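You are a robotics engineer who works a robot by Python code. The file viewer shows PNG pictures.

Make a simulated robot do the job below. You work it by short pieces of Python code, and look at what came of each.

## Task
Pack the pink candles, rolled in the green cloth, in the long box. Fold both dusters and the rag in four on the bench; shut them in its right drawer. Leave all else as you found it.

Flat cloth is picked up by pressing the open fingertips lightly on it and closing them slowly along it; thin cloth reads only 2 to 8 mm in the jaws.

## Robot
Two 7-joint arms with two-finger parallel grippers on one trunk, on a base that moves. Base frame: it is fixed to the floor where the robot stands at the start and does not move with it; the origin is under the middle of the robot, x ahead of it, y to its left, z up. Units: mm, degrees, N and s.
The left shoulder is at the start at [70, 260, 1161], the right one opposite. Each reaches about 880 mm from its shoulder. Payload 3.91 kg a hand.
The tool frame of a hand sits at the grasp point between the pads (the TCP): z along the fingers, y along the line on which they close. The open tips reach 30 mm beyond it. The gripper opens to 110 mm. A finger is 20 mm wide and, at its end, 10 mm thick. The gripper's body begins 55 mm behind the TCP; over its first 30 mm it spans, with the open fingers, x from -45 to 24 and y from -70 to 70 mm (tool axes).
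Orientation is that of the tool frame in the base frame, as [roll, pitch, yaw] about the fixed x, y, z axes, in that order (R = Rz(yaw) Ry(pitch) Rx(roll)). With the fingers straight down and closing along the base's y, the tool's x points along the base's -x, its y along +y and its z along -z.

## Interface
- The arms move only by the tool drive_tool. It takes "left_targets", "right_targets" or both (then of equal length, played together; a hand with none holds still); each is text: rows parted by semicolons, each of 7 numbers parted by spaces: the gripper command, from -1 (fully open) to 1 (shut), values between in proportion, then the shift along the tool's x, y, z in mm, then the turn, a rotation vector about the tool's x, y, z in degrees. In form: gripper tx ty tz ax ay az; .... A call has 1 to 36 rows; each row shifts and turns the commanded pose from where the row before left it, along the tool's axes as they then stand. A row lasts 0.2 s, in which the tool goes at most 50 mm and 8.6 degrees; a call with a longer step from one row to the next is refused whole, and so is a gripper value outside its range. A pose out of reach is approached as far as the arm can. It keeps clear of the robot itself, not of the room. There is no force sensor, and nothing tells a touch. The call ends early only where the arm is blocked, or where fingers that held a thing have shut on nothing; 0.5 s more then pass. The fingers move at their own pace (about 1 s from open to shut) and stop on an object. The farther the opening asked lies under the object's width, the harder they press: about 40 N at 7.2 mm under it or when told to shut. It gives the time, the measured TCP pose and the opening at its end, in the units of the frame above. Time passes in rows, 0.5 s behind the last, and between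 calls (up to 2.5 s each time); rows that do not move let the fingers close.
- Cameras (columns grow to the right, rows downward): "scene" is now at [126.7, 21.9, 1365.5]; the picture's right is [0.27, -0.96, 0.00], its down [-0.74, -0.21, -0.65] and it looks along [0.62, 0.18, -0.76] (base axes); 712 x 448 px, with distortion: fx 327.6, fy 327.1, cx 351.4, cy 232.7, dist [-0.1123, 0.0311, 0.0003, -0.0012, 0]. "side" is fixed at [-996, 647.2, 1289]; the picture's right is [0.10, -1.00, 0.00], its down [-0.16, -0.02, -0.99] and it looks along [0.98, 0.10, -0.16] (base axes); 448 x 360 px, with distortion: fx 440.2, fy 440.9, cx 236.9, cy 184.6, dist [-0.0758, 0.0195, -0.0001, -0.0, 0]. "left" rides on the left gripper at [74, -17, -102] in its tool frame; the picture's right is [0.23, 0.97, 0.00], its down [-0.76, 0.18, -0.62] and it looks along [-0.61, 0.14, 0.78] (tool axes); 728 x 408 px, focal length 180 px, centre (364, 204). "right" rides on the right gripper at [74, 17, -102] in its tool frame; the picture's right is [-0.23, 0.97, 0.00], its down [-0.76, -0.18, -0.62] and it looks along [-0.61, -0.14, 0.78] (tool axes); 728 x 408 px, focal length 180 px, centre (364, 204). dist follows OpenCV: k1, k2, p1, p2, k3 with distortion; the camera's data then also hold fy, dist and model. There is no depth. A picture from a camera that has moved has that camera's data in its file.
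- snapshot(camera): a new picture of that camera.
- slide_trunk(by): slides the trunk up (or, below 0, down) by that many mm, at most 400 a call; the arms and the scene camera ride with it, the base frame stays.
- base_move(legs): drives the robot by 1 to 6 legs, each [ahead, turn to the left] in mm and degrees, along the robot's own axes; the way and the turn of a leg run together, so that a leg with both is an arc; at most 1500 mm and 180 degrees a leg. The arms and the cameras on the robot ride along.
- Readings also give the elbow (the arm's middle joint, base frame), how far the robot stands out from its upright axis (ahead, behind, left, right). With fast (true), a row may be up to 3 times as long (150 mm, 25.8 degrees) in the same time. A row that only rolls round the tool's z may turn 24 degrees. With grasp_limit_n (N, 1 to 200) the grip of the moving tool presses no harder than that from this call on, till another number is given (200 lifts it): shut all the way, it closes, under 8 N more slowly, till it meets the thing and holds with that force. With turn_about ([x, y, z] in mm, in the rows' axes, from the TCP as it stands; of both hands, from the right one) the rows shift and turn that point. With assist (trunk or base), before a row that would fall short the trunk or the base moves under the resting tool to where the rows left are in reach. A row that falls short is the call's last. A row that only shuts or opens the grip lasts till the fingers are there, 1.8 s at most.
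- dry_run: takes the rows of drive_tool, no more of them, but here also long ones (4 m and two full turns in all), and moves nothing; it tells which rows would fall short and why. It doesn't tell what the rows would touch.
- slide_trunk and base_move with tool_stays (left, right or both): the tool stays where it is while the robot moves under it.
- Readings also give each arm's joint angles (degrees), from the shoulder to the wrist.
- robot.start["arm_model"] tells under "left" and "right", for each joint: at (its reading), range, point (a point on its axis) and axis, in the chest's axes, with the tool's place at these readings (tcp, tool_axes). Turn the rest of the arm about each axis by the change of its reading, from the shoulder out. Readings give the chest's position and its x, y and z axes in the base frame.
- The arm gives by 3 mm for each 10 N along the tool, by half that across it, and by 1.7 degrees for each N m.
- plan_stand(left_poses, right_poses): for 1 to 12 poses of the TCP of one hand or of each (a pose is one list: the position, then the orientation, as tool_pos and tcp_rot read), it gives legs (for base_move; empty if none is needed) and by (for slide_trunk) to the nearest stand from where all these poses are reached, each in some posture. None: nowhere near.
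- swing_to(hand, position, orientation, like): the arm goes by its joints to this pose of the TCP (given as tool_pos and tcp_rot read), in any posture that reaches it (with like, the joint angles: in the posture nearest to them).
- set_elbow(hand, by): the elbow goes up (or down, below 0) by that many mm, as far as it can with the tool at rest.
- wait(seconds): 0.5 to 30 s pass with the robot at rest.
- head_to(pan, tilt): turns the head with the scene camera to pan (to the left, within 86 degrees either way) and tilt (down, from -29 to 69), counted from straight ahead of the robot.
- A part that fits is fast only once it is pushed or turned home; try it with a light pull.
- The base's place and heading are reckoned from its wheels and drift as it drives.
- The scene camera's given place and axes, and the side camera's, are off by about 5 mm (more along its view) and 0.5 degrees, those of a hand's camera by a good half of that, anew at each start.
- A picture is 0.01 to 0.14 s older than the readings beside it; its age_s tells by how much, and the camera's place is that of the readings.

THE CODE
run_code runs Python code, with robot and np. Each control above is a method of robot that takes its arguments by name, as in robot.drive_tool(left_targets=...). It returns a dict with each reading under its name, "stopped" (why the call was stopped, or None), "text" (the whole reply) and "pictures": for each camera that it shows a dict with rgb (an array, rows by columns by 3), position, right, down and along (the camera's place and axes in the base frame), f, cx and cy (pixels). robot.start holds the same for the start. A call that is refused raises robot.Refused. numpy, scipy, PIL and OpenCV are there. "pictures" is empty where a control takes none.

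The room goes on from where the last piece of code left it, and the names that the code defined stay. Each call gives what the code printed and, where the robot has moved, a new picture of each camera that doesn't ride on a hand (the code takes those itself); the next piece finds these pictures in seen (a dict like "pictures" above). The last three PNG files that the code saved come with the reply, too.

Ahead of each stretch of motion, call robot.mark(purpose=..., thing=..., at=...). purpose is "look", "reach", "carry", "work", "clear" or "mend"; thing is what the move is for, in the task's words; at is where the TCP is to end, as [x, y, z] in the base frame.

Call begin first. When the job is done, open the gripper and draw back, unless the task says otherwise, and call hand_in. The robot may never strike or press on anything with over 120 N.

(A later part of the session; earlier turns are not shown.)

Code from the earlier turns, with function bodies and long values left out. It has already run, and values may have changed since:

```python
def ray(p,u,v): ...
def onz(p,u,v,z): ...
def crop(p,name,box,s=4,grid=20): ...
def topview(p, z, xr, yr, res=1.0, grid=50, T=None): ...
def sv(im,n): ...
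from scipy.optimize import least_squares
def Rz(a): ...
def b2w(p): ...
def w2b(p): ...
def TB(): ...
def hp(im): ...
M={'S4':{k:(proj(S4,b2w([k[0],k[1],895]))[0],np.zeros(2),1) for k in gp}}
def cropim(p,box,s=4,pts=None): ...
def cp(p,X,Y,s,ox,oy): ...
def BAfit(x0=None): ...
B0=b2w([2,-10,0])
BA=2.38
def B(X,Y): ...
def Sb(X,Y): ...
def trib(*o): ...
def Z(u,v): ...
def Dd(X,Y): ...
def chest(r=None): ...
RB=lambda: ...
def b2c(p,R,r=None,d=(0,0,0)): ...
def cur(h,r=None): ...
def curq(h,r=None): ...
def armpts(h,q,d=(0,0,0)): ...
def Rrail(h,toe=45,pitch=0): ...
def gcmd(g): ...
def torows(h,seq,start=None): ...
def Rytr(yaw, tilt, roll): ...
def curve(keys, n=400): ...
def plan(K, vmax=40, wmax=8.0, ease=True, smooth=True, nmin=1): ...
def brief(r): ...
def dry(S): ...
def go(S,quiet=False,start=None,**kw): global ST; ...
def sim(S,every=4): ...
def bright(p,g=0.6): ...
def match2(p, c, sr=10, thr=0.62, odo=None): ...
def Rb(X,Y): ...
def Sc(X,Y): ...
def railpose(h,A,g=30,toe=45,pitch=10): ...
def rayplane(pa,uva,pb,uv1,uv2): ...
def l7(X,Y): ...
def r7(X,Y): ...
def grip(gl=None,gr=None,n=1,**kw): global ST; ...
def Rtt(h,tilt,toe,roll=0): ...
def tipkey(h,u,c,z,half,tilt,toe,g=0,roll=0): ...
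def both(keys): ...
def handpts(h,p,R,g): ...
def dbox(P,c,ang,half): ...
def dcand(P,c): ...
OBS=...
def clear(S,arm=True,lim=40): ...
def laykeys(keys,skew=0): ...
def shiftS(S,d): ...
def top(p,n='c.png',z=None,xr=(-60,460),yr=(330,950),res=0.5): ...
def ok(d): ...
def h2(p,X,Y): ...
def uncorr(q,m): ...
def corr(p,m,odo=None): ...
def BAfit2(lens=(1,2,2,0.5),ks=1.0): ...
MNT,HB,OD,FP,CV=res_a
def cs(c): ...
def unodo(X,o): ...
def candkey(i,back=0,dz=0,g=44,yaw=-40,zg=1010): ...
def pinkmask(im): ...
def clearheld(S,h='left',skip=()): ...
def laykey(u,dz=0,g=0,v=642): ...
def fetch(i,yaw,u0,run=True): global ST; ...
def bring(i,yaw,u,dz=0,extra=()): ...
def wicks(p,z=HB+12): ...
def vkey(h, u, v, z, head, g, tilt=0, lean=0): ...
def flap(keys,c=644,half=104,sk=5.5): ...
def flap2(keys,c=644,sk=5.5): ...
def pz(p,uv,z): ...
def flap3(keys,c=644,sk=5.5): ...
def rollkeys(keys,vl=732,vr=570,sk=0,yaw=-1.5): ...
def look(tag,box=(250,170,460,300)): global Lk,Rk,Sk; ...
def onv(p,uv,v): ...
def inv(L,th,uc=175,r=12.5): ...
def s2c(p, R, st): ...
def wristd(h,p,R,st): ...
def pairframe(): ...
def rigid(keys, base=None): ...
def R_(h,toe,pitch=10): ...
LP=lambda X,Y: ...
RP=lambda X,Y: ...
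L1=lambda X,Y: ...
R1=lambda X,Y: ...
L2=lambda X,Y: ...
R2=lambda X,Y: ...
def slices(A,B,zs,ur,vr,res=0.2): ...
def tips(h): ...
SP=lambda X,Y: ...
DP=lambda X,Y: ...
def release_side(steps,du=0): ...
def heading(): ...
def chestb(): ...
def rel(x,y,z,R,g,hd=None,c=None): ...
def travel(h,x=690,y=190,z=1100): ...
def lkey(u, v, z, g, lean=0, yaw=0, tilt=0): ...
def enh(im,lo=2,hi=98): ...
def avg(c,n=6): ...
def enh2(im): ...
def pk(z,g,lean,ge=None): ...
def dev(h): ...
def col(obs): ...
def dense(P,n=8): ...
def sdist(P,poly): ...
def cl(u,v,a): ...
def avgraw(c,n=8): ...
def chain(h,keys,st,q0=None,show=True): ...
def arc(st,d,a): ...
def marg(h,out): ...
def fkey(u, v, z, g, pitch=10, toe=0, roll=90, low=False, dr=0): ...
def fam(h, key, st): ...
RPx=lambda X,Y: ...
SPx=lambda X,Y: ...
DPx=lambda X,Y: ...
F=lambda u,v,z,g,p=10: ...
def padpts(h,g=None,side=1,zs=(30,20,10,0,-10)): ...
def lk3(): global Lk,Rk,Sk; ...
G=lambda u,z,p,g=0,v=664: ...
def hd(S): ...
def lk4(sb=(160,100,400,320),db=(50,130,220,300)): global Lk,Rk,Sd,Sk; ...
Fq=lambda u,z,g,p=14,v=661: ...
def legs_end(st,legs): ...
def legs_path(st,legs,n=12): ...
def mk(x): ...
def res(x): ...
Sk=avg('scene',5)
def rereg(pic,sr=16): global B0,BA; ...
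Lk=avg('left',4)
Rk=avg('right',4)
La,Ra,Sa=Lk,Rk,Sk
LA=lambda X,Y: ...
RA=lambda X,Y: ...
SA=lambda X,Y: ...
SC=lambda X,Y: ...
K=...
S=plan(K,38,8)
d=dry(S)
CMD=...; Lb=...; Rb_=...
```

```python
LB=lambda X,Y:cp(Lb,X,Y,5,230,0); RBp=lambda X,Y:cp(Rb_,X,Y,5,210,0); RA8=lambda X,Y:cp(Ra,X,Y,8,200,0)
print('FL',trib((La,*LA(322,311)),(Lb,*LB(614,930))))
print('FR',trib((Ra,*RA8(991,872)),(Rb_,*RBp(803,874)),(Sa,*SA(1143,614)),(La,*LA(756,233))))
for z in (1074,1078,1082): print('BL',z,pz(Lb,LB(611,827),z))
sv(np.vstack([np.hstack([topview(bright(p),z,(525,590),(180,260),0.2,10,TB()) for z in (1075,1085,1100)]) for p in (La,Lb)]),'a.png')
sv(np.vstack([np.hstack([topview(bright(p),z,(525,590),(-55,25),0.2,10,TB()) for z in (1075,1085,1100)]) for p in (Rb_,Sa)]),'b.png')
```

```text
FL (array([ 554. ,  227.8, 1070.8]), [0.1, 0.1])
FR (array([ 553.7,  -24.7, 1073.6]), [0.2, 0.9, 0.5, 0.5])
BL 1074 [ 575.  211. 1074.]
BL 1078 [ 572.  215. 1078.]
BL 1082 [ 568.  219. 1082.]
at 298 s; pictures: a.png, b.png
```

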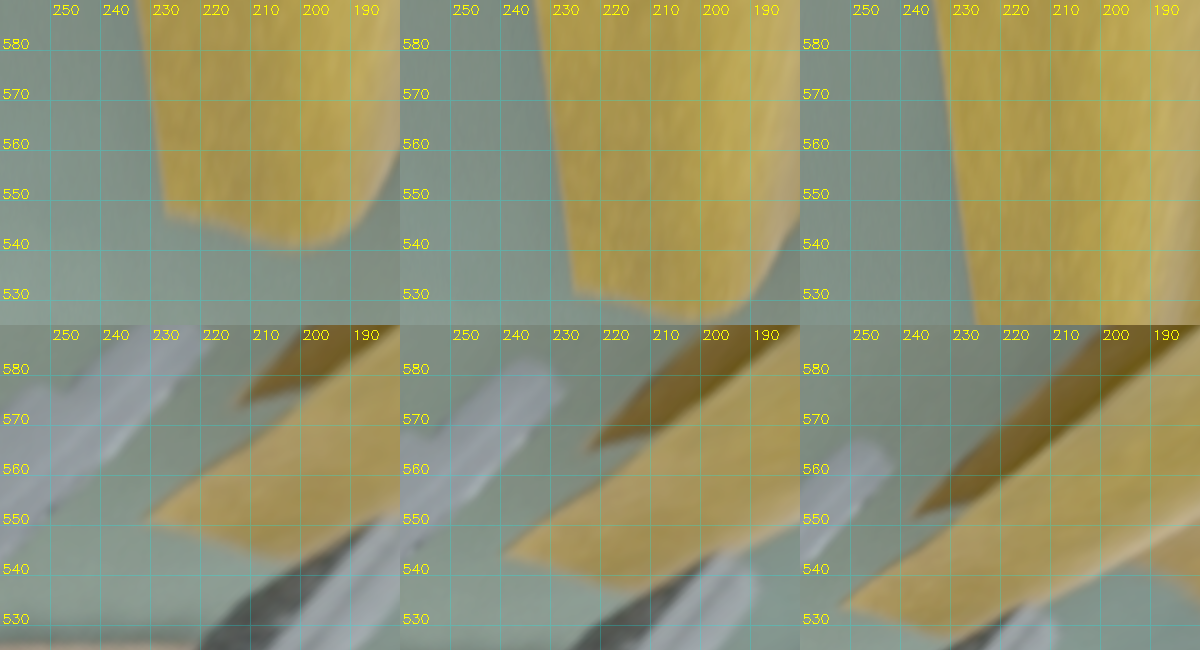

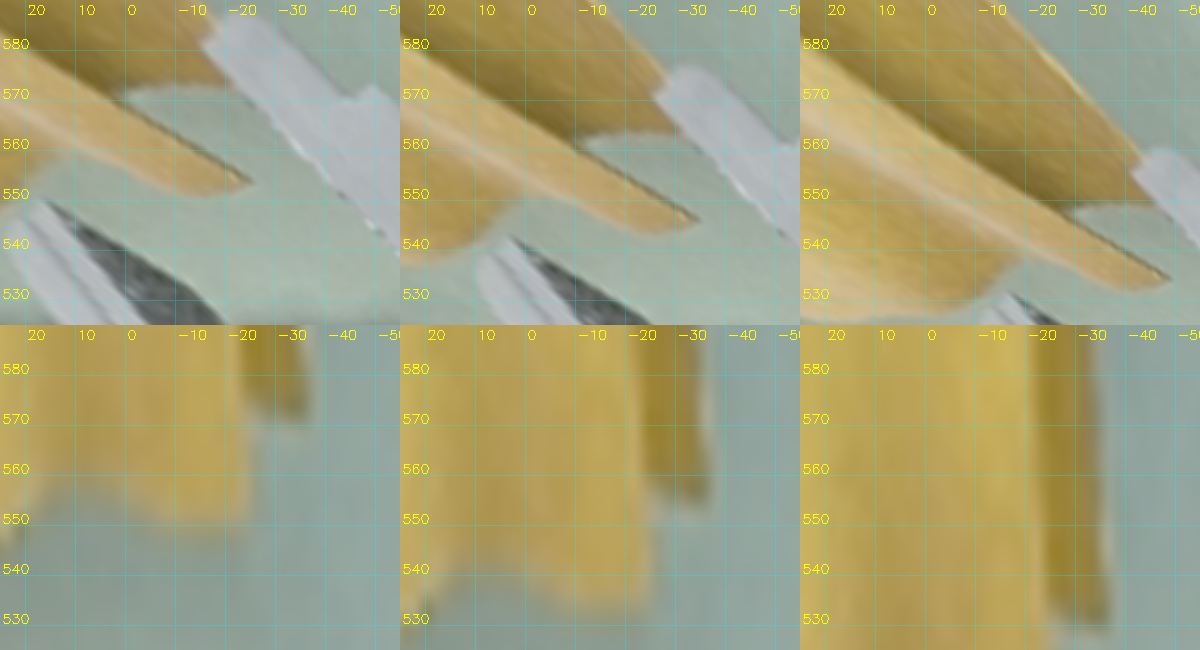

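```python
AL=[(558.5,240,1093),(560.5,231,1091),(561.5,221,1089),(562,212,1088),(562,209,1088)]
AR=[(554,-41,1093),(557.5,-33,1091),(560,-22,1090),(561,-10,1089),(561,-4,1089)]
S={'left':[railpose('left',a,34,45) for a in AL],'right':[railpose('right',a,31,45) for a in AR]}
d=dry(S)
if ok(d['text']):
    go(S,start=CMD); CMD={h:S[h][-1][:2] for h in S}; dev('left'); dev('right')
    Lk=avg('left',3); Rk=avg('right',3); Sk=avg('scene',3)
    sv(cropim(bright(Lk,.8),(270,60,470,220),6),'a.png'); sv(cropim(bright(Rk,.8),(260,60,460,220),6),'b.png'); crop(Sk,'c.png',(190,10,380,120),7,10)
```

```text
5 rows: every row is in reach
left [ 529.4  218.7 1092.9] z [ 70. -69. -18.] x [ 12. -12.  98.] gap 34.1 q [  77.   38. -106.   56.   16.   23.  -90.] elb [ 117.  424. 1235.]
right [ 530.1  -14.1 1094.3] z [ 70.  69. -17.] x [13. 12. 98.] gap 30.8 q [  79.    5. -113.   47.   15.    2.  -82.] elb [ 158. -311. 1232.]
t 300.2 stopped None chest [-274.9  -31.1 1312.9]
left dpos [ 0.3  0.9 -0.3] drot(bench axes) [0.  0.1 0.1] tip [ 550.3  197.9 1087.6] gap 34.1
right dpos [ 0.9 -0.2  0.1] drot(bench axes) [ 0.1  0.1 -0.3] tip [ 551.1    6.7 1089.1] gap 30.8
at 300 s; pictures: scene, side, a.png, b.png, c.png
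```

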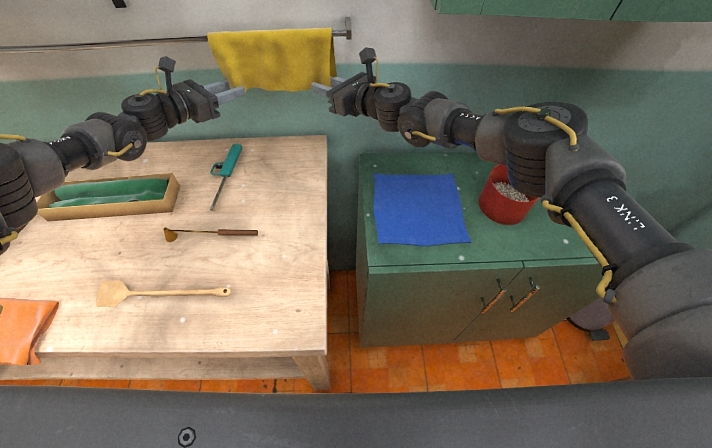

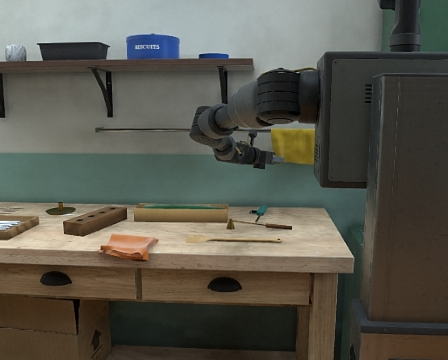

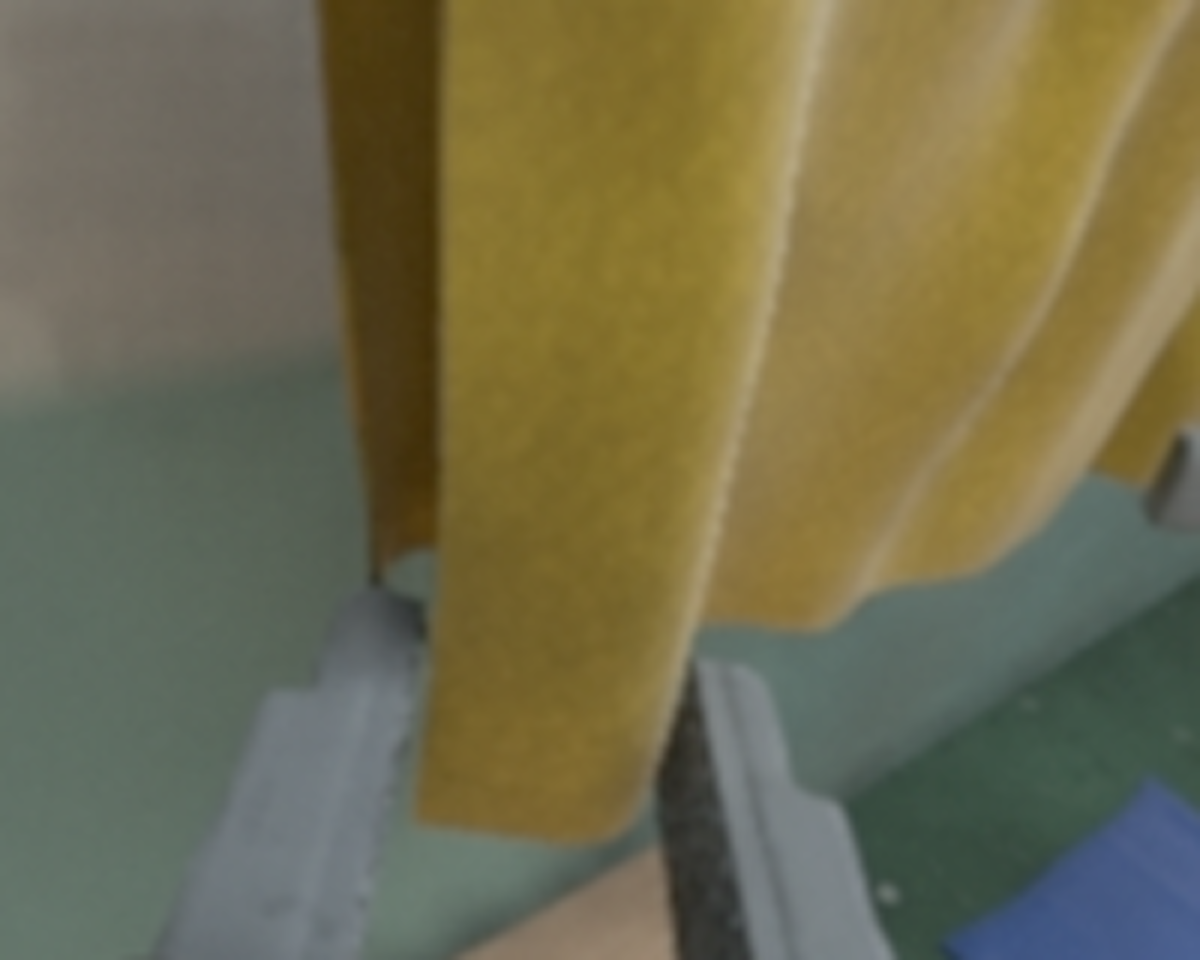

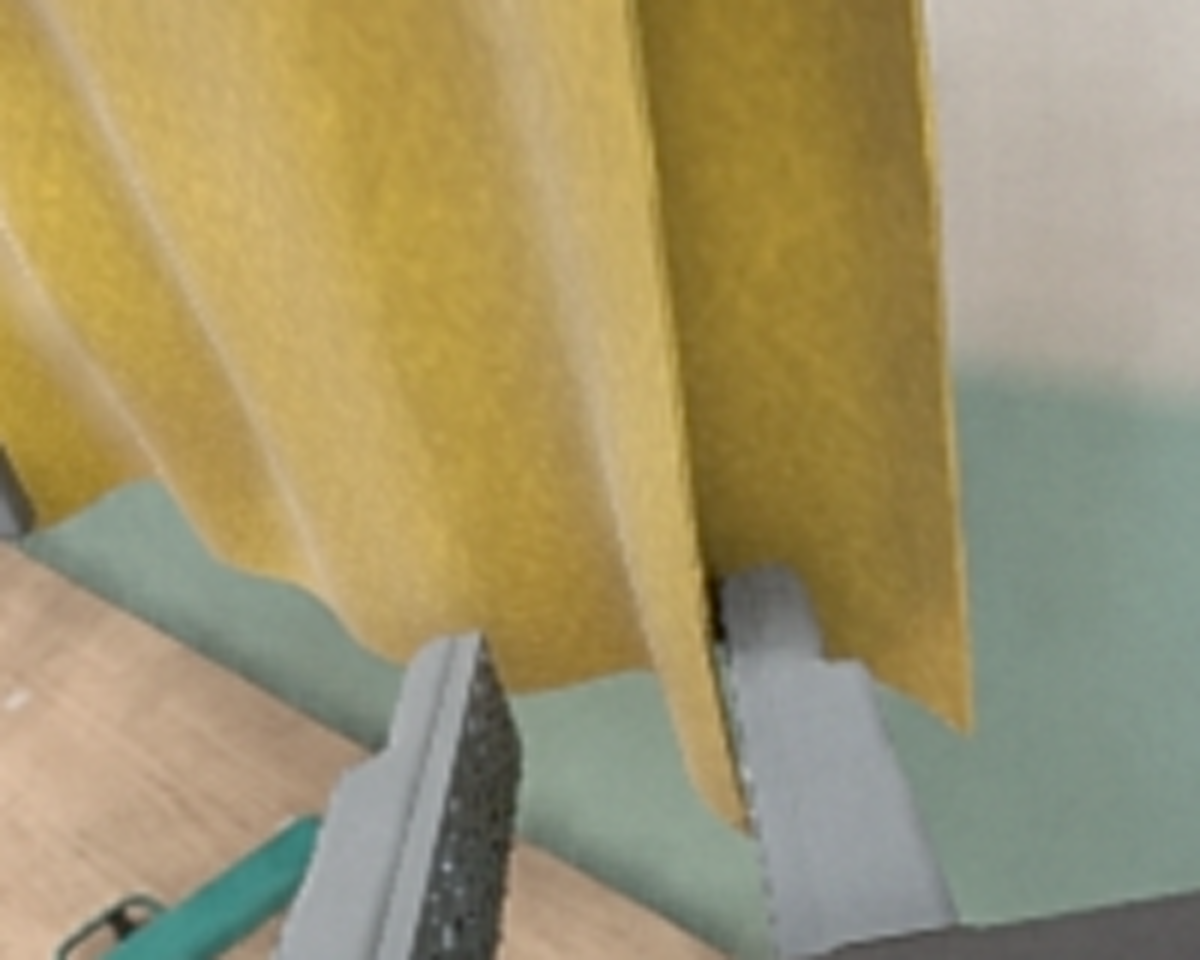

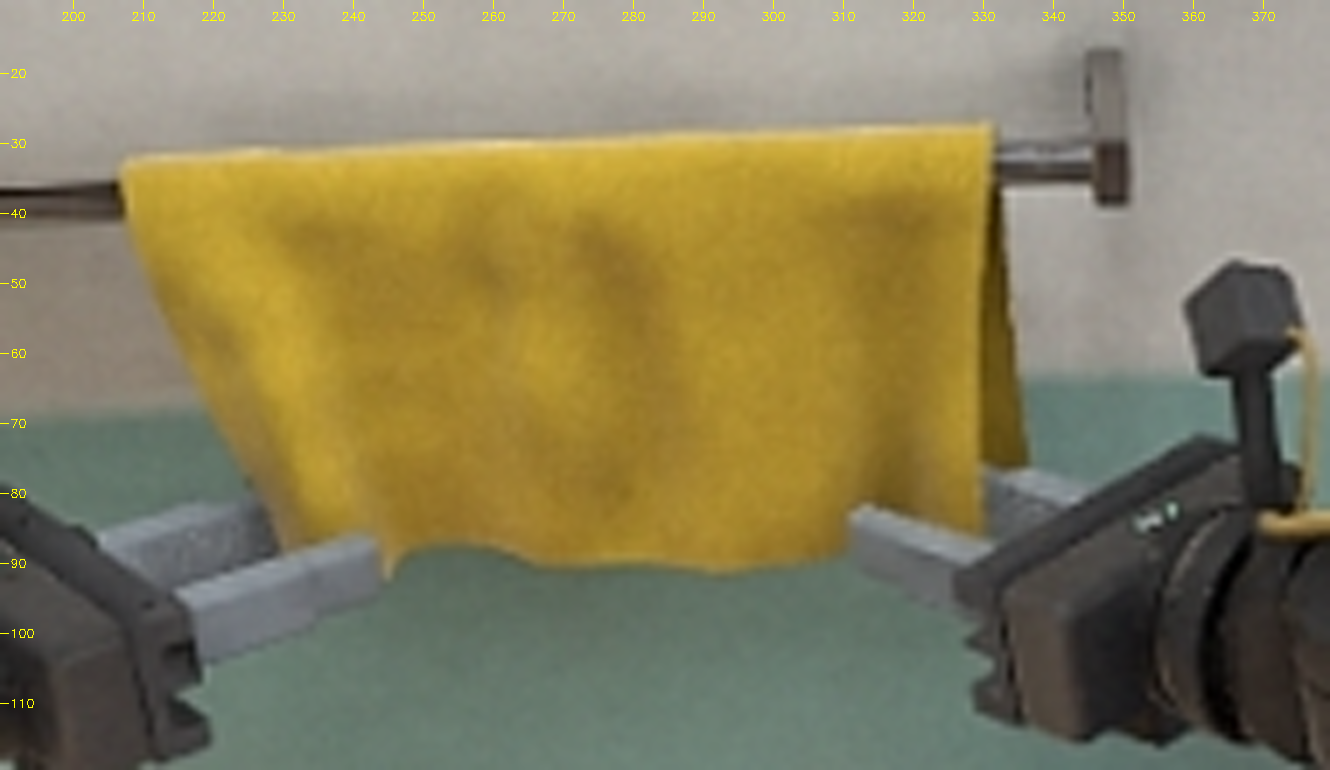

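```python
pr,Rr=CMD['right']
S={'left':[railpose('left',[557,212,1088],33,46),railpose('left',[550,216,1088],30,48),railpose('left',[545,219,1088],27,50),railpose('left',[543,220,1088],24,50)],
   'right':[(pr,Rr,22),(pr,Rr,12),(pr,Rr,0),(pr,Rr,0)]}
go(S,start=CMD); CMD={h:S[h][-1][:2] for h in S}
def lk5():
    global Lk,Rk,Sk
    Lk=avg('left',3); Rk=avg('right',3); Sk=avg('scene',3)
    sv(cropim(bright(Lk,.8),(270,60,470,220),6),'a.png'); sv(cropim(bright(Rk,.8),(260,60,460,220),6),'b.png'); crop(Sk,'c.png',(190,10,380,120),7,10)
lk5()
```

```text
left [ 515.1  235.1 1093.5] z [ 64. -75. -17.] x [ 11. -13.  98.] gap 23.5 q [  77.   39. -106.   54.   17.   31.  -90.] elb [ 110.  434. 1235.]
right [ 530.   -14.4 1095. ] z [ 69.  70. -17.] x [13. 12. 98.] gap 2.0 q [  80.    5. -113.   47.   15.    3.  -82.] elb [ 158. -311. 1232.]
t 301.7 stopped None chest [-275.1  -31.1 1312.9]
at 303 s; pictures: scene, side, a.png, b.png, c.png
```

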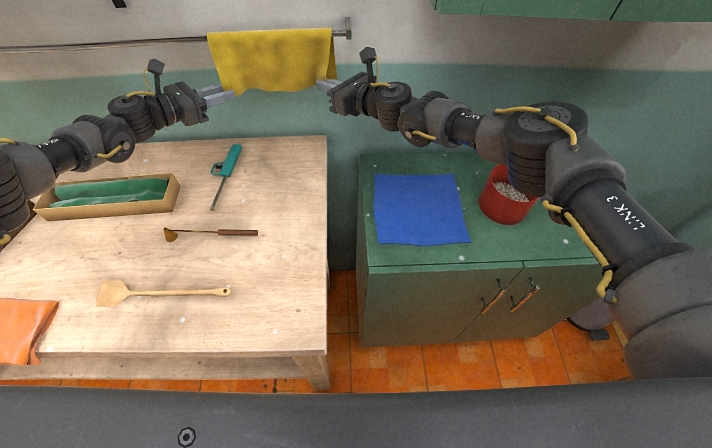

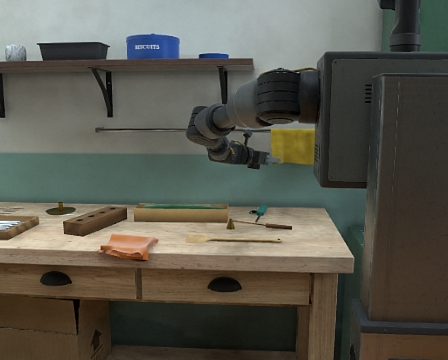

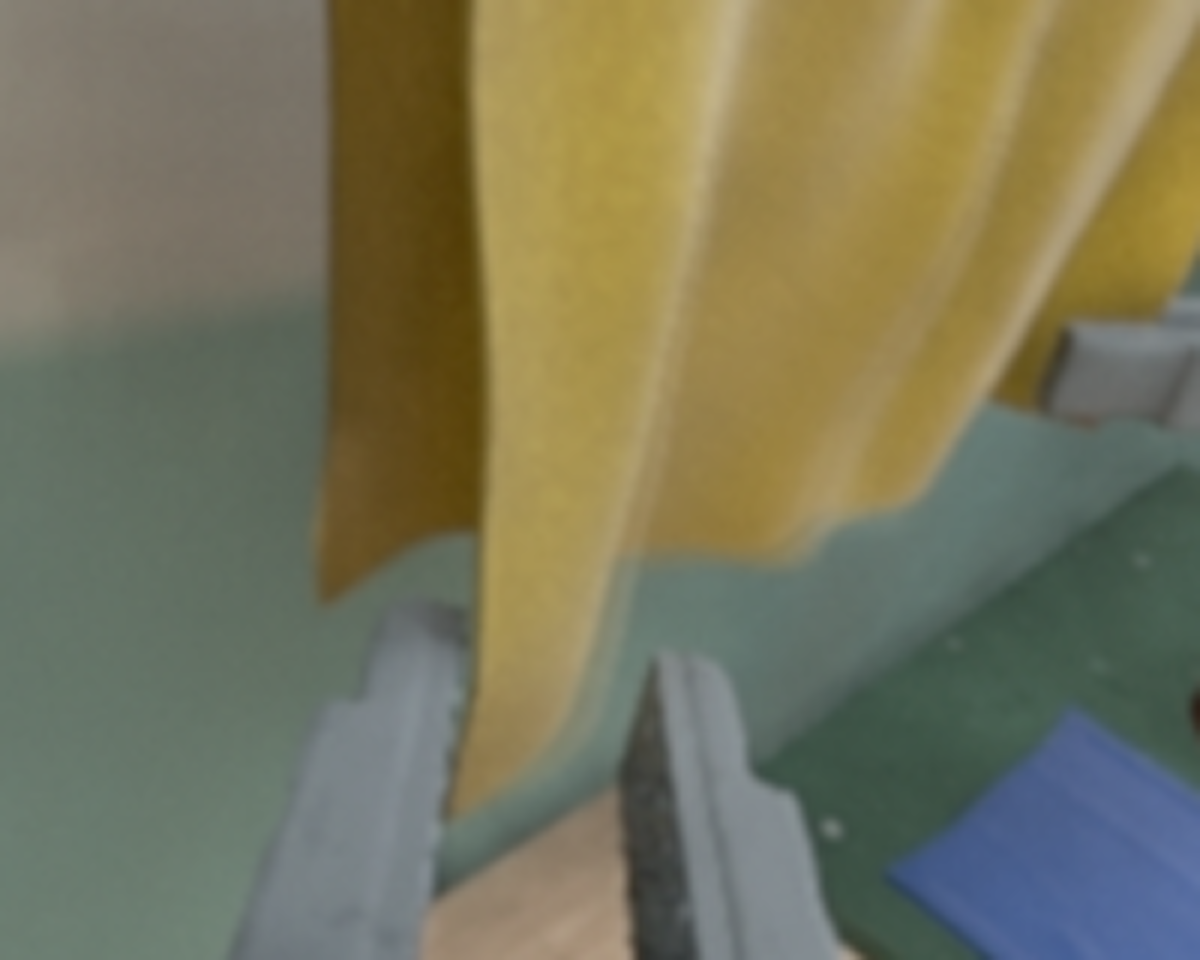

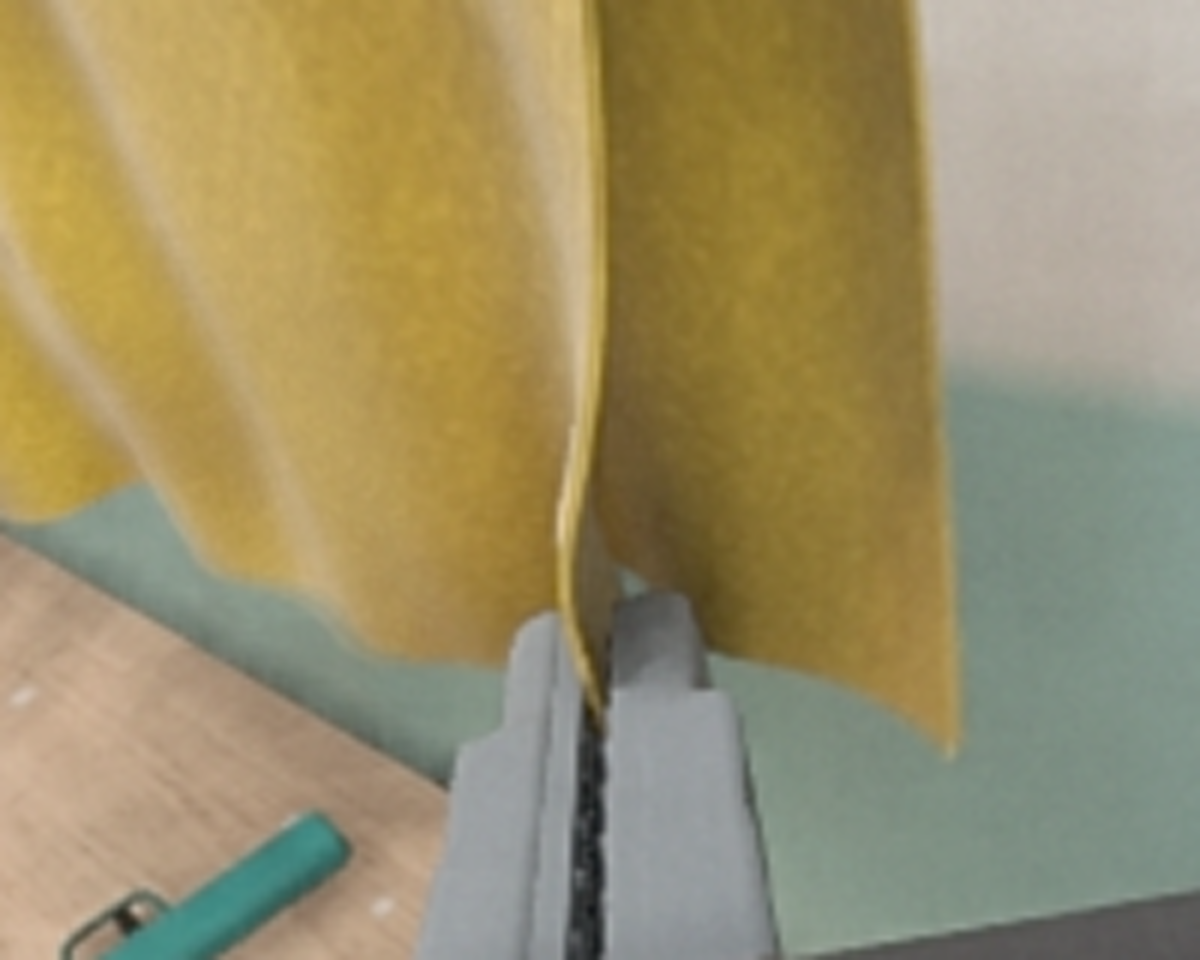

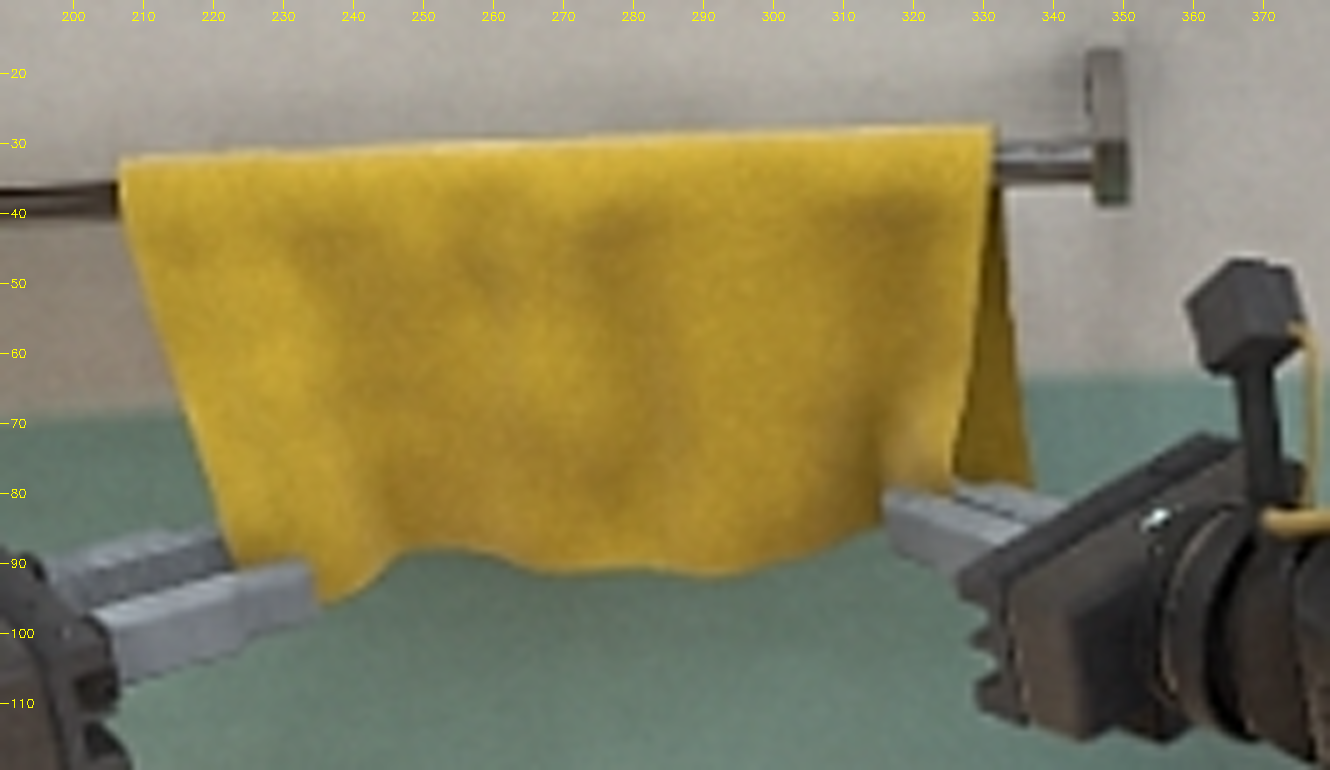

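```python
Lk=avg('left',4)
def onpad(pic,h,uv,y):
    p,R=cur(h); o,w=ray(pic,*uv); o=R.T@(w2b(o)-p); w=R.T@(RB().T@w); return (o+w*(y-o[1])/w[1]).round(1)
sv(cropim(bright(Lk,.8),(310,130,410,220),10,padpts('left',side=-1)),'a.png')
for X,Y in [(447,822),(470,690),(480,560)]: print(pz(Lk,cp(Lk,X,Y,6,270,60),1074),pz(Lk,cp(Lk,X,Y,6,270,60),1098))
p,R=cur('left'); C=pz(Lk,cp(Lk,447,822,6,270,60),1073); print('corner in tool',(R.T@(C-p)).round(1))
```

```text
[ 533.  229. 1074.] [ 519.  247. 1098.]
[ 550.  208. 1074.] [ 533.  231. 1098.]
[ 574.  183. 1074.] [ 551.  211. 1098.]
corner in tool [-17.4  -9.7  19.5]
at 303 s; pictures: a.png
```

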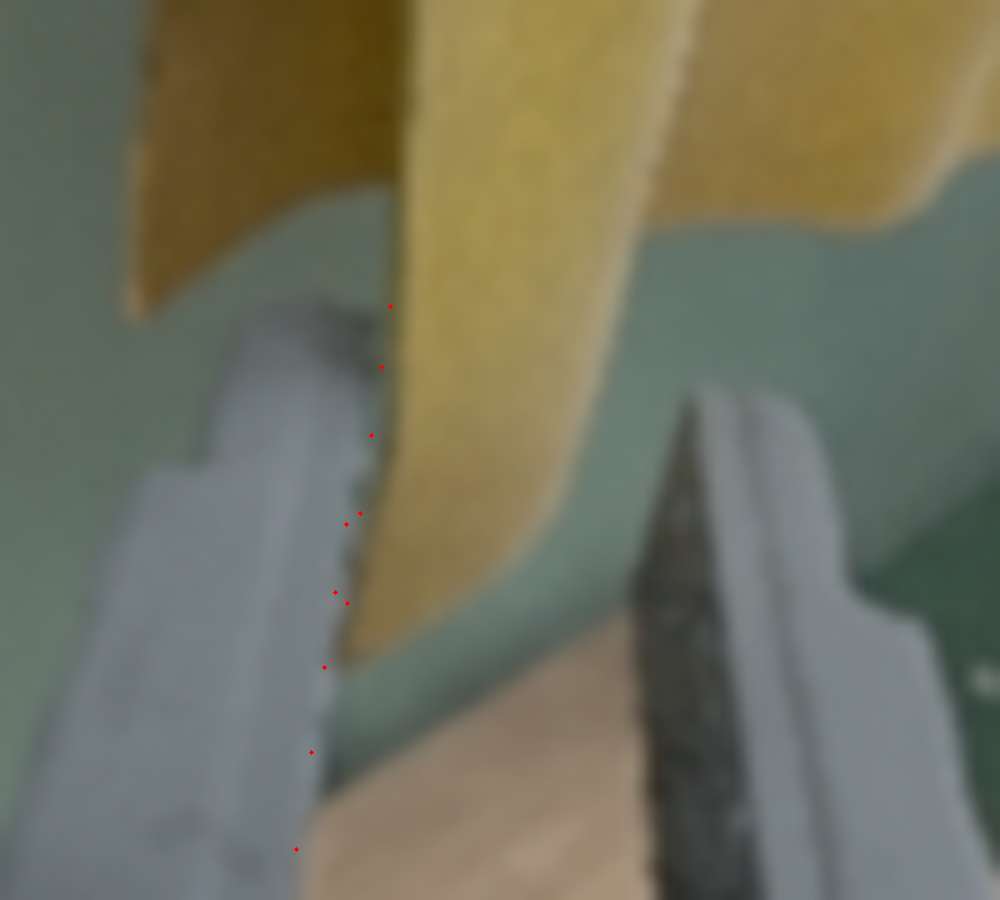

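```python
S={'left':[railpose('left',[543,219,1088],g,50) for g in (16,8,0,0)]}
go(S,start=CMD); CMD['left']=S['left'][-1][:2]; lk5(); print(tips('left'),tips('right'))
```

```text
left [ 524.3  241.9 1093.2] z [ 63. -75. -17.] x [ 11. -13.  98.] gap 2.0 q [  76.   38. -105.   50.   17.   34.  -89.] elb [ 115.  425. 1230.]
right [ 530.2  -14.4 1094.8] z [ 69.  70. -17.] x [13. 12. 98.] gap 2.0 q [  80.    5. -113.   47.   15.    3.  -82.] elb [ 158. -311. 1232.]
t 303.6 stopped None chest [-274.7  -31.2 1312.9]
[ 543.4  219.3 1088. ] [ 551.     6.6 1089.6]
at 304 s; pictures: scene, side, a.png, b.png, c.png
```

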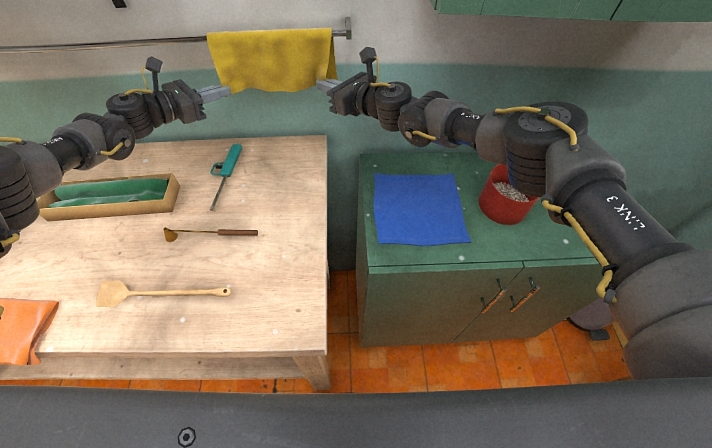

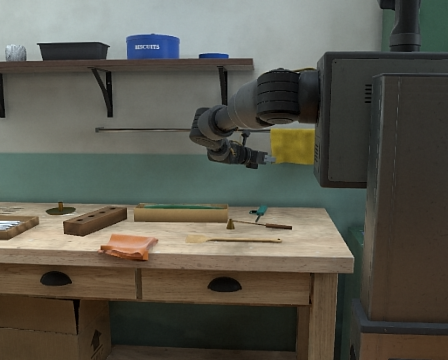

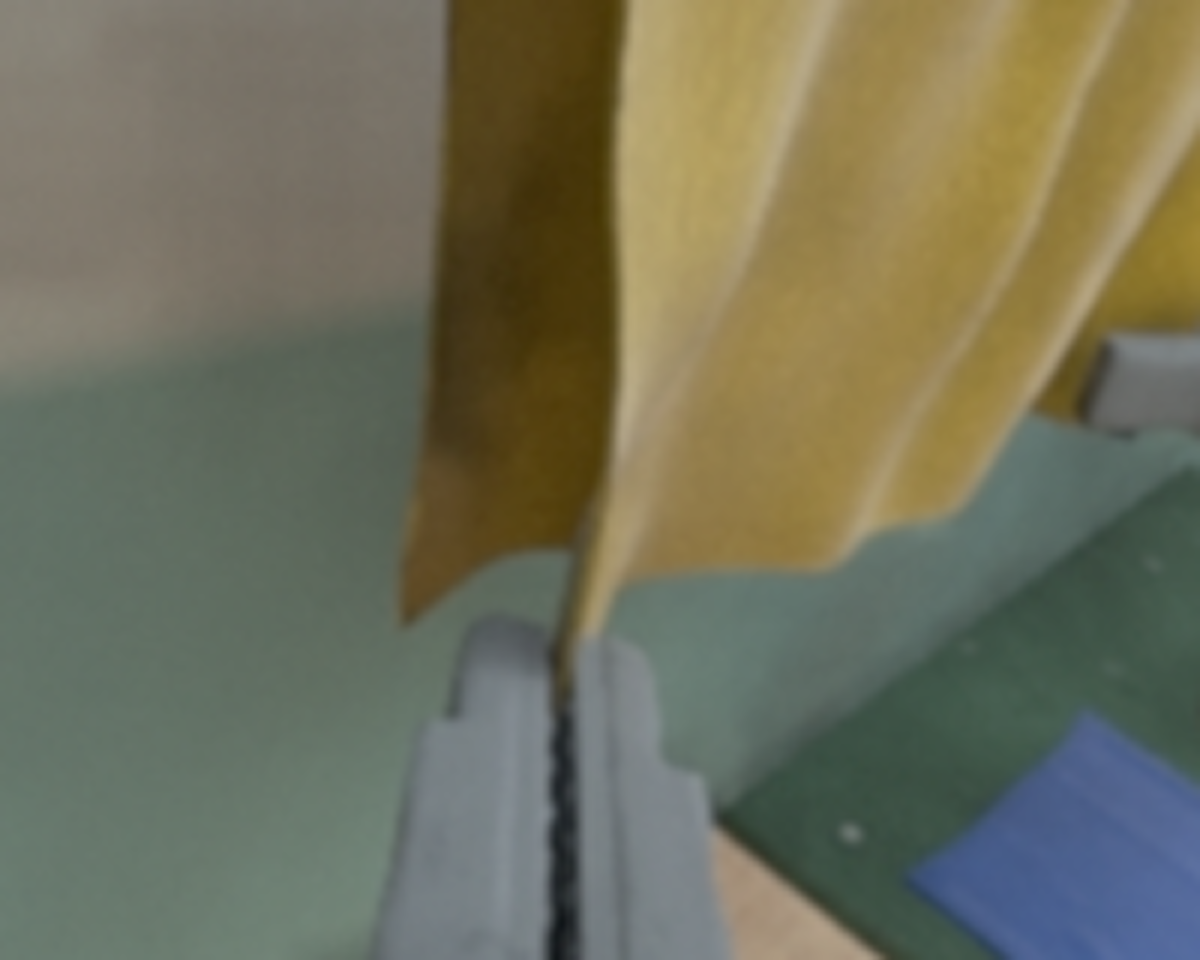

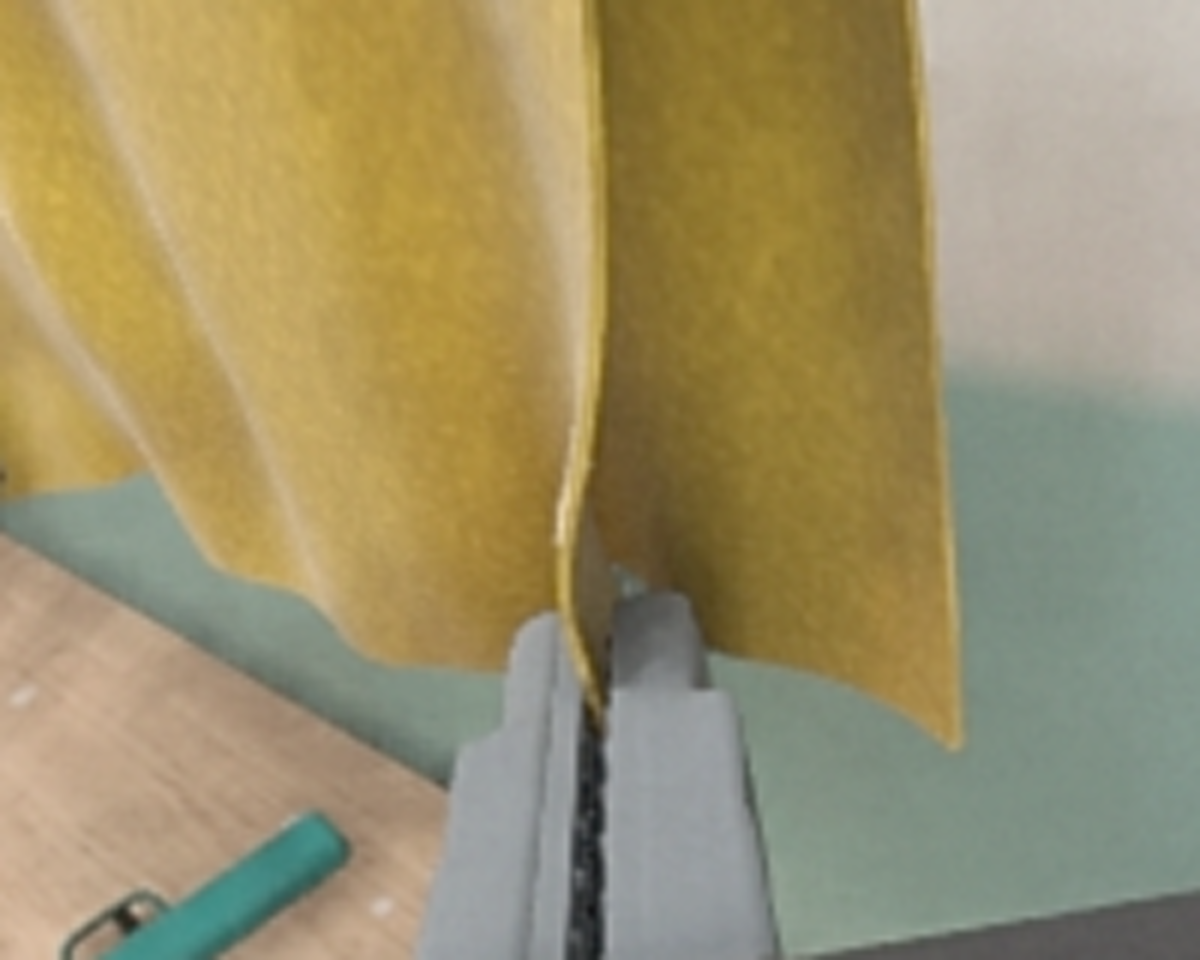

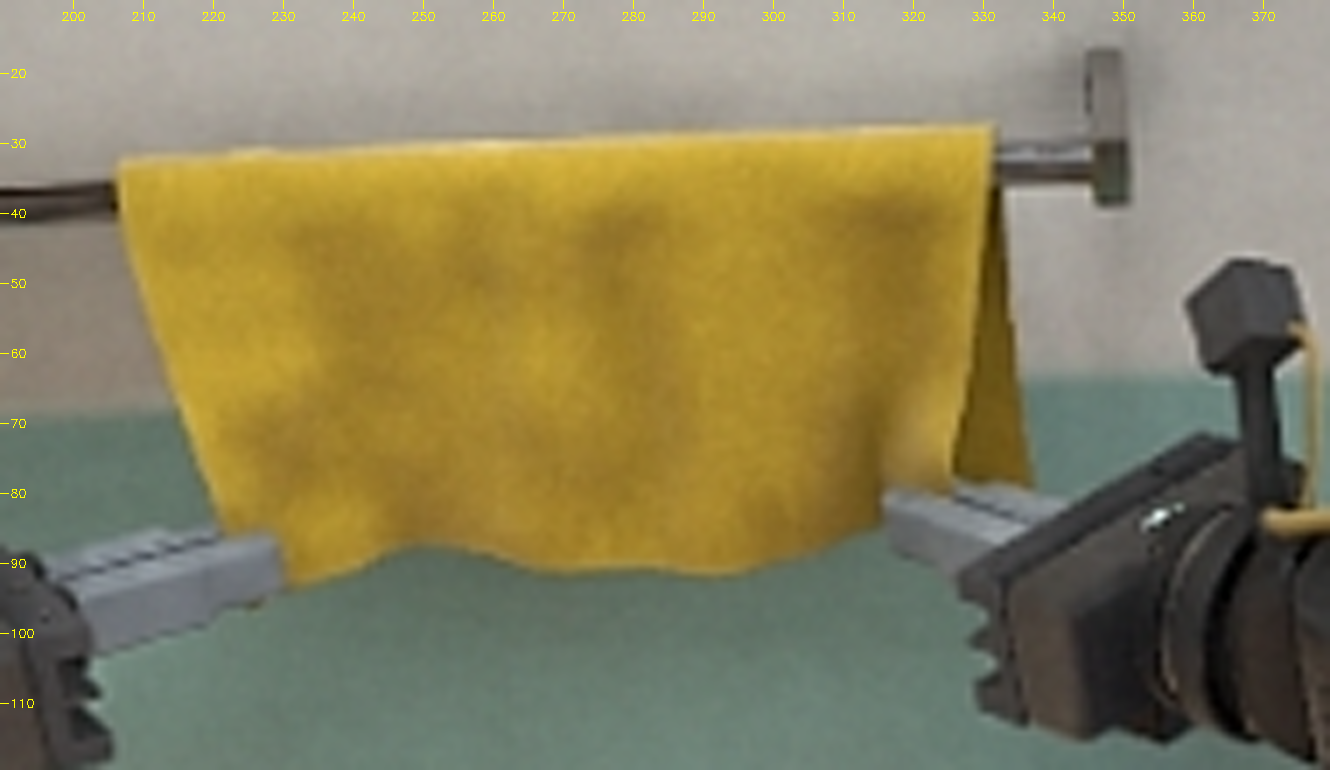

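```python
OBS['cab']=lambda P:dbox(P,np.array([420,-480,401.]),0,np.array([215,410,401.]))
OBS['upper']=lambda P:dbox(P,np.array([500,-700,1600.]),0,np.array([125,505,305.]))
OBS['pot']=lambda P:np.maximum(np.linalg.norm(P[:,:2]-[375,-530],axis=1)-75,P[:,2]-915)
c=115
keys=[(510,c-1,1116,108,22,46),(445,c,1180,110,34,45),(380,c,1230,111,44,44),(310,c,1255,112,52,43),(280,c,1200,112,60,42),(276,c,1140,112,64,42)]
S=plan(both(keys),36,7); d=dry(S); clear(S,lim=60)
if ok(d['text']):
    robot.mark(purpose='carry',thing='yellow duster',at=b2w([270,c+130,1160]).tolist())
    go(S,start=CMD); CMD={h:S[h][-1][:2] for h in S}
```

```text
14 rows: every row is in reach
left {'shelf': (38.6, 7)} ikerr 0.0 qmin [  78.   40. -109.   54.  -41.   16.  -87.] qmax [ 117.   68. -104.  115.   15.   32.  -42.]
right {'upper': (21.4, 4)} ikerr 0.0 qmin [  81.    7. -112.   50.  -38.  -10.  -80.] qmax [112.  23. -98. 111.  13.   2. -13.]
left [ 266.7  248.1 1159.5] z [ 33. -67. -67.] x [90. -0. 44.] gap 2.0 q [ 112.   67. -114.  114.  -35.   17.  -43.] elb [ -21.  559. 1364.]
right [ 266.5  -16.8 1160.5] z [ 32.  67. -67.] x [90.  0. 44.] gap 2.0 q [ 102.   23. -102.  110.  -34.  -10.  -16.] elb [ 137. -423. 1381.]
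t 307.0 stopped None chest [-274.9  -30.7 1310.8]
at 307 s; pictures: scene, side
```

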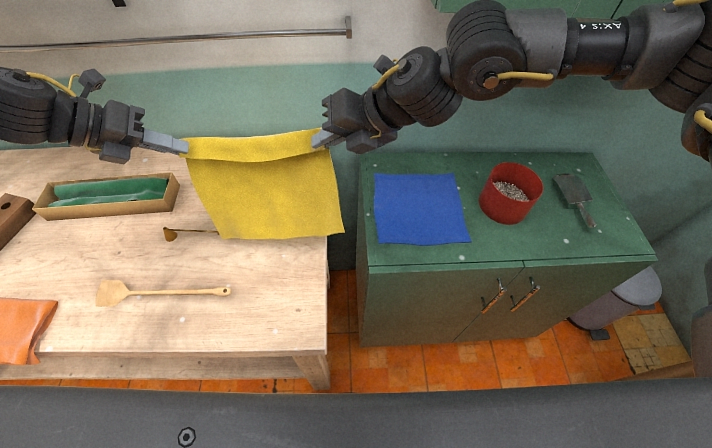

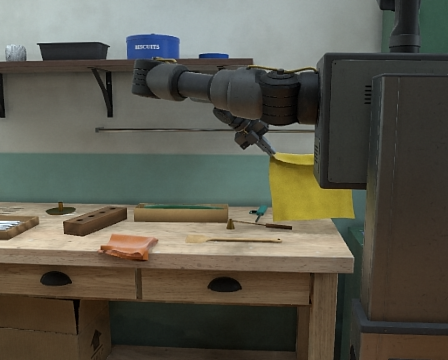

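```python
Lk=cs('left'); Rk=cs('right'); Sk=cs('scene'); Sd=cs('side')
sv(np.vstack([cropim(Lk,(0,0,728,300),2),cropim(Rk,(0,0,728,300),2)]),'a.png'); crop(Sk,'b.png',(160,110,370,260),6,10); crop(Sd,'c.png',(240,135,380,250),8,10)
```

```text
at 310 s; pictures: a.png, b.png, c.png
```

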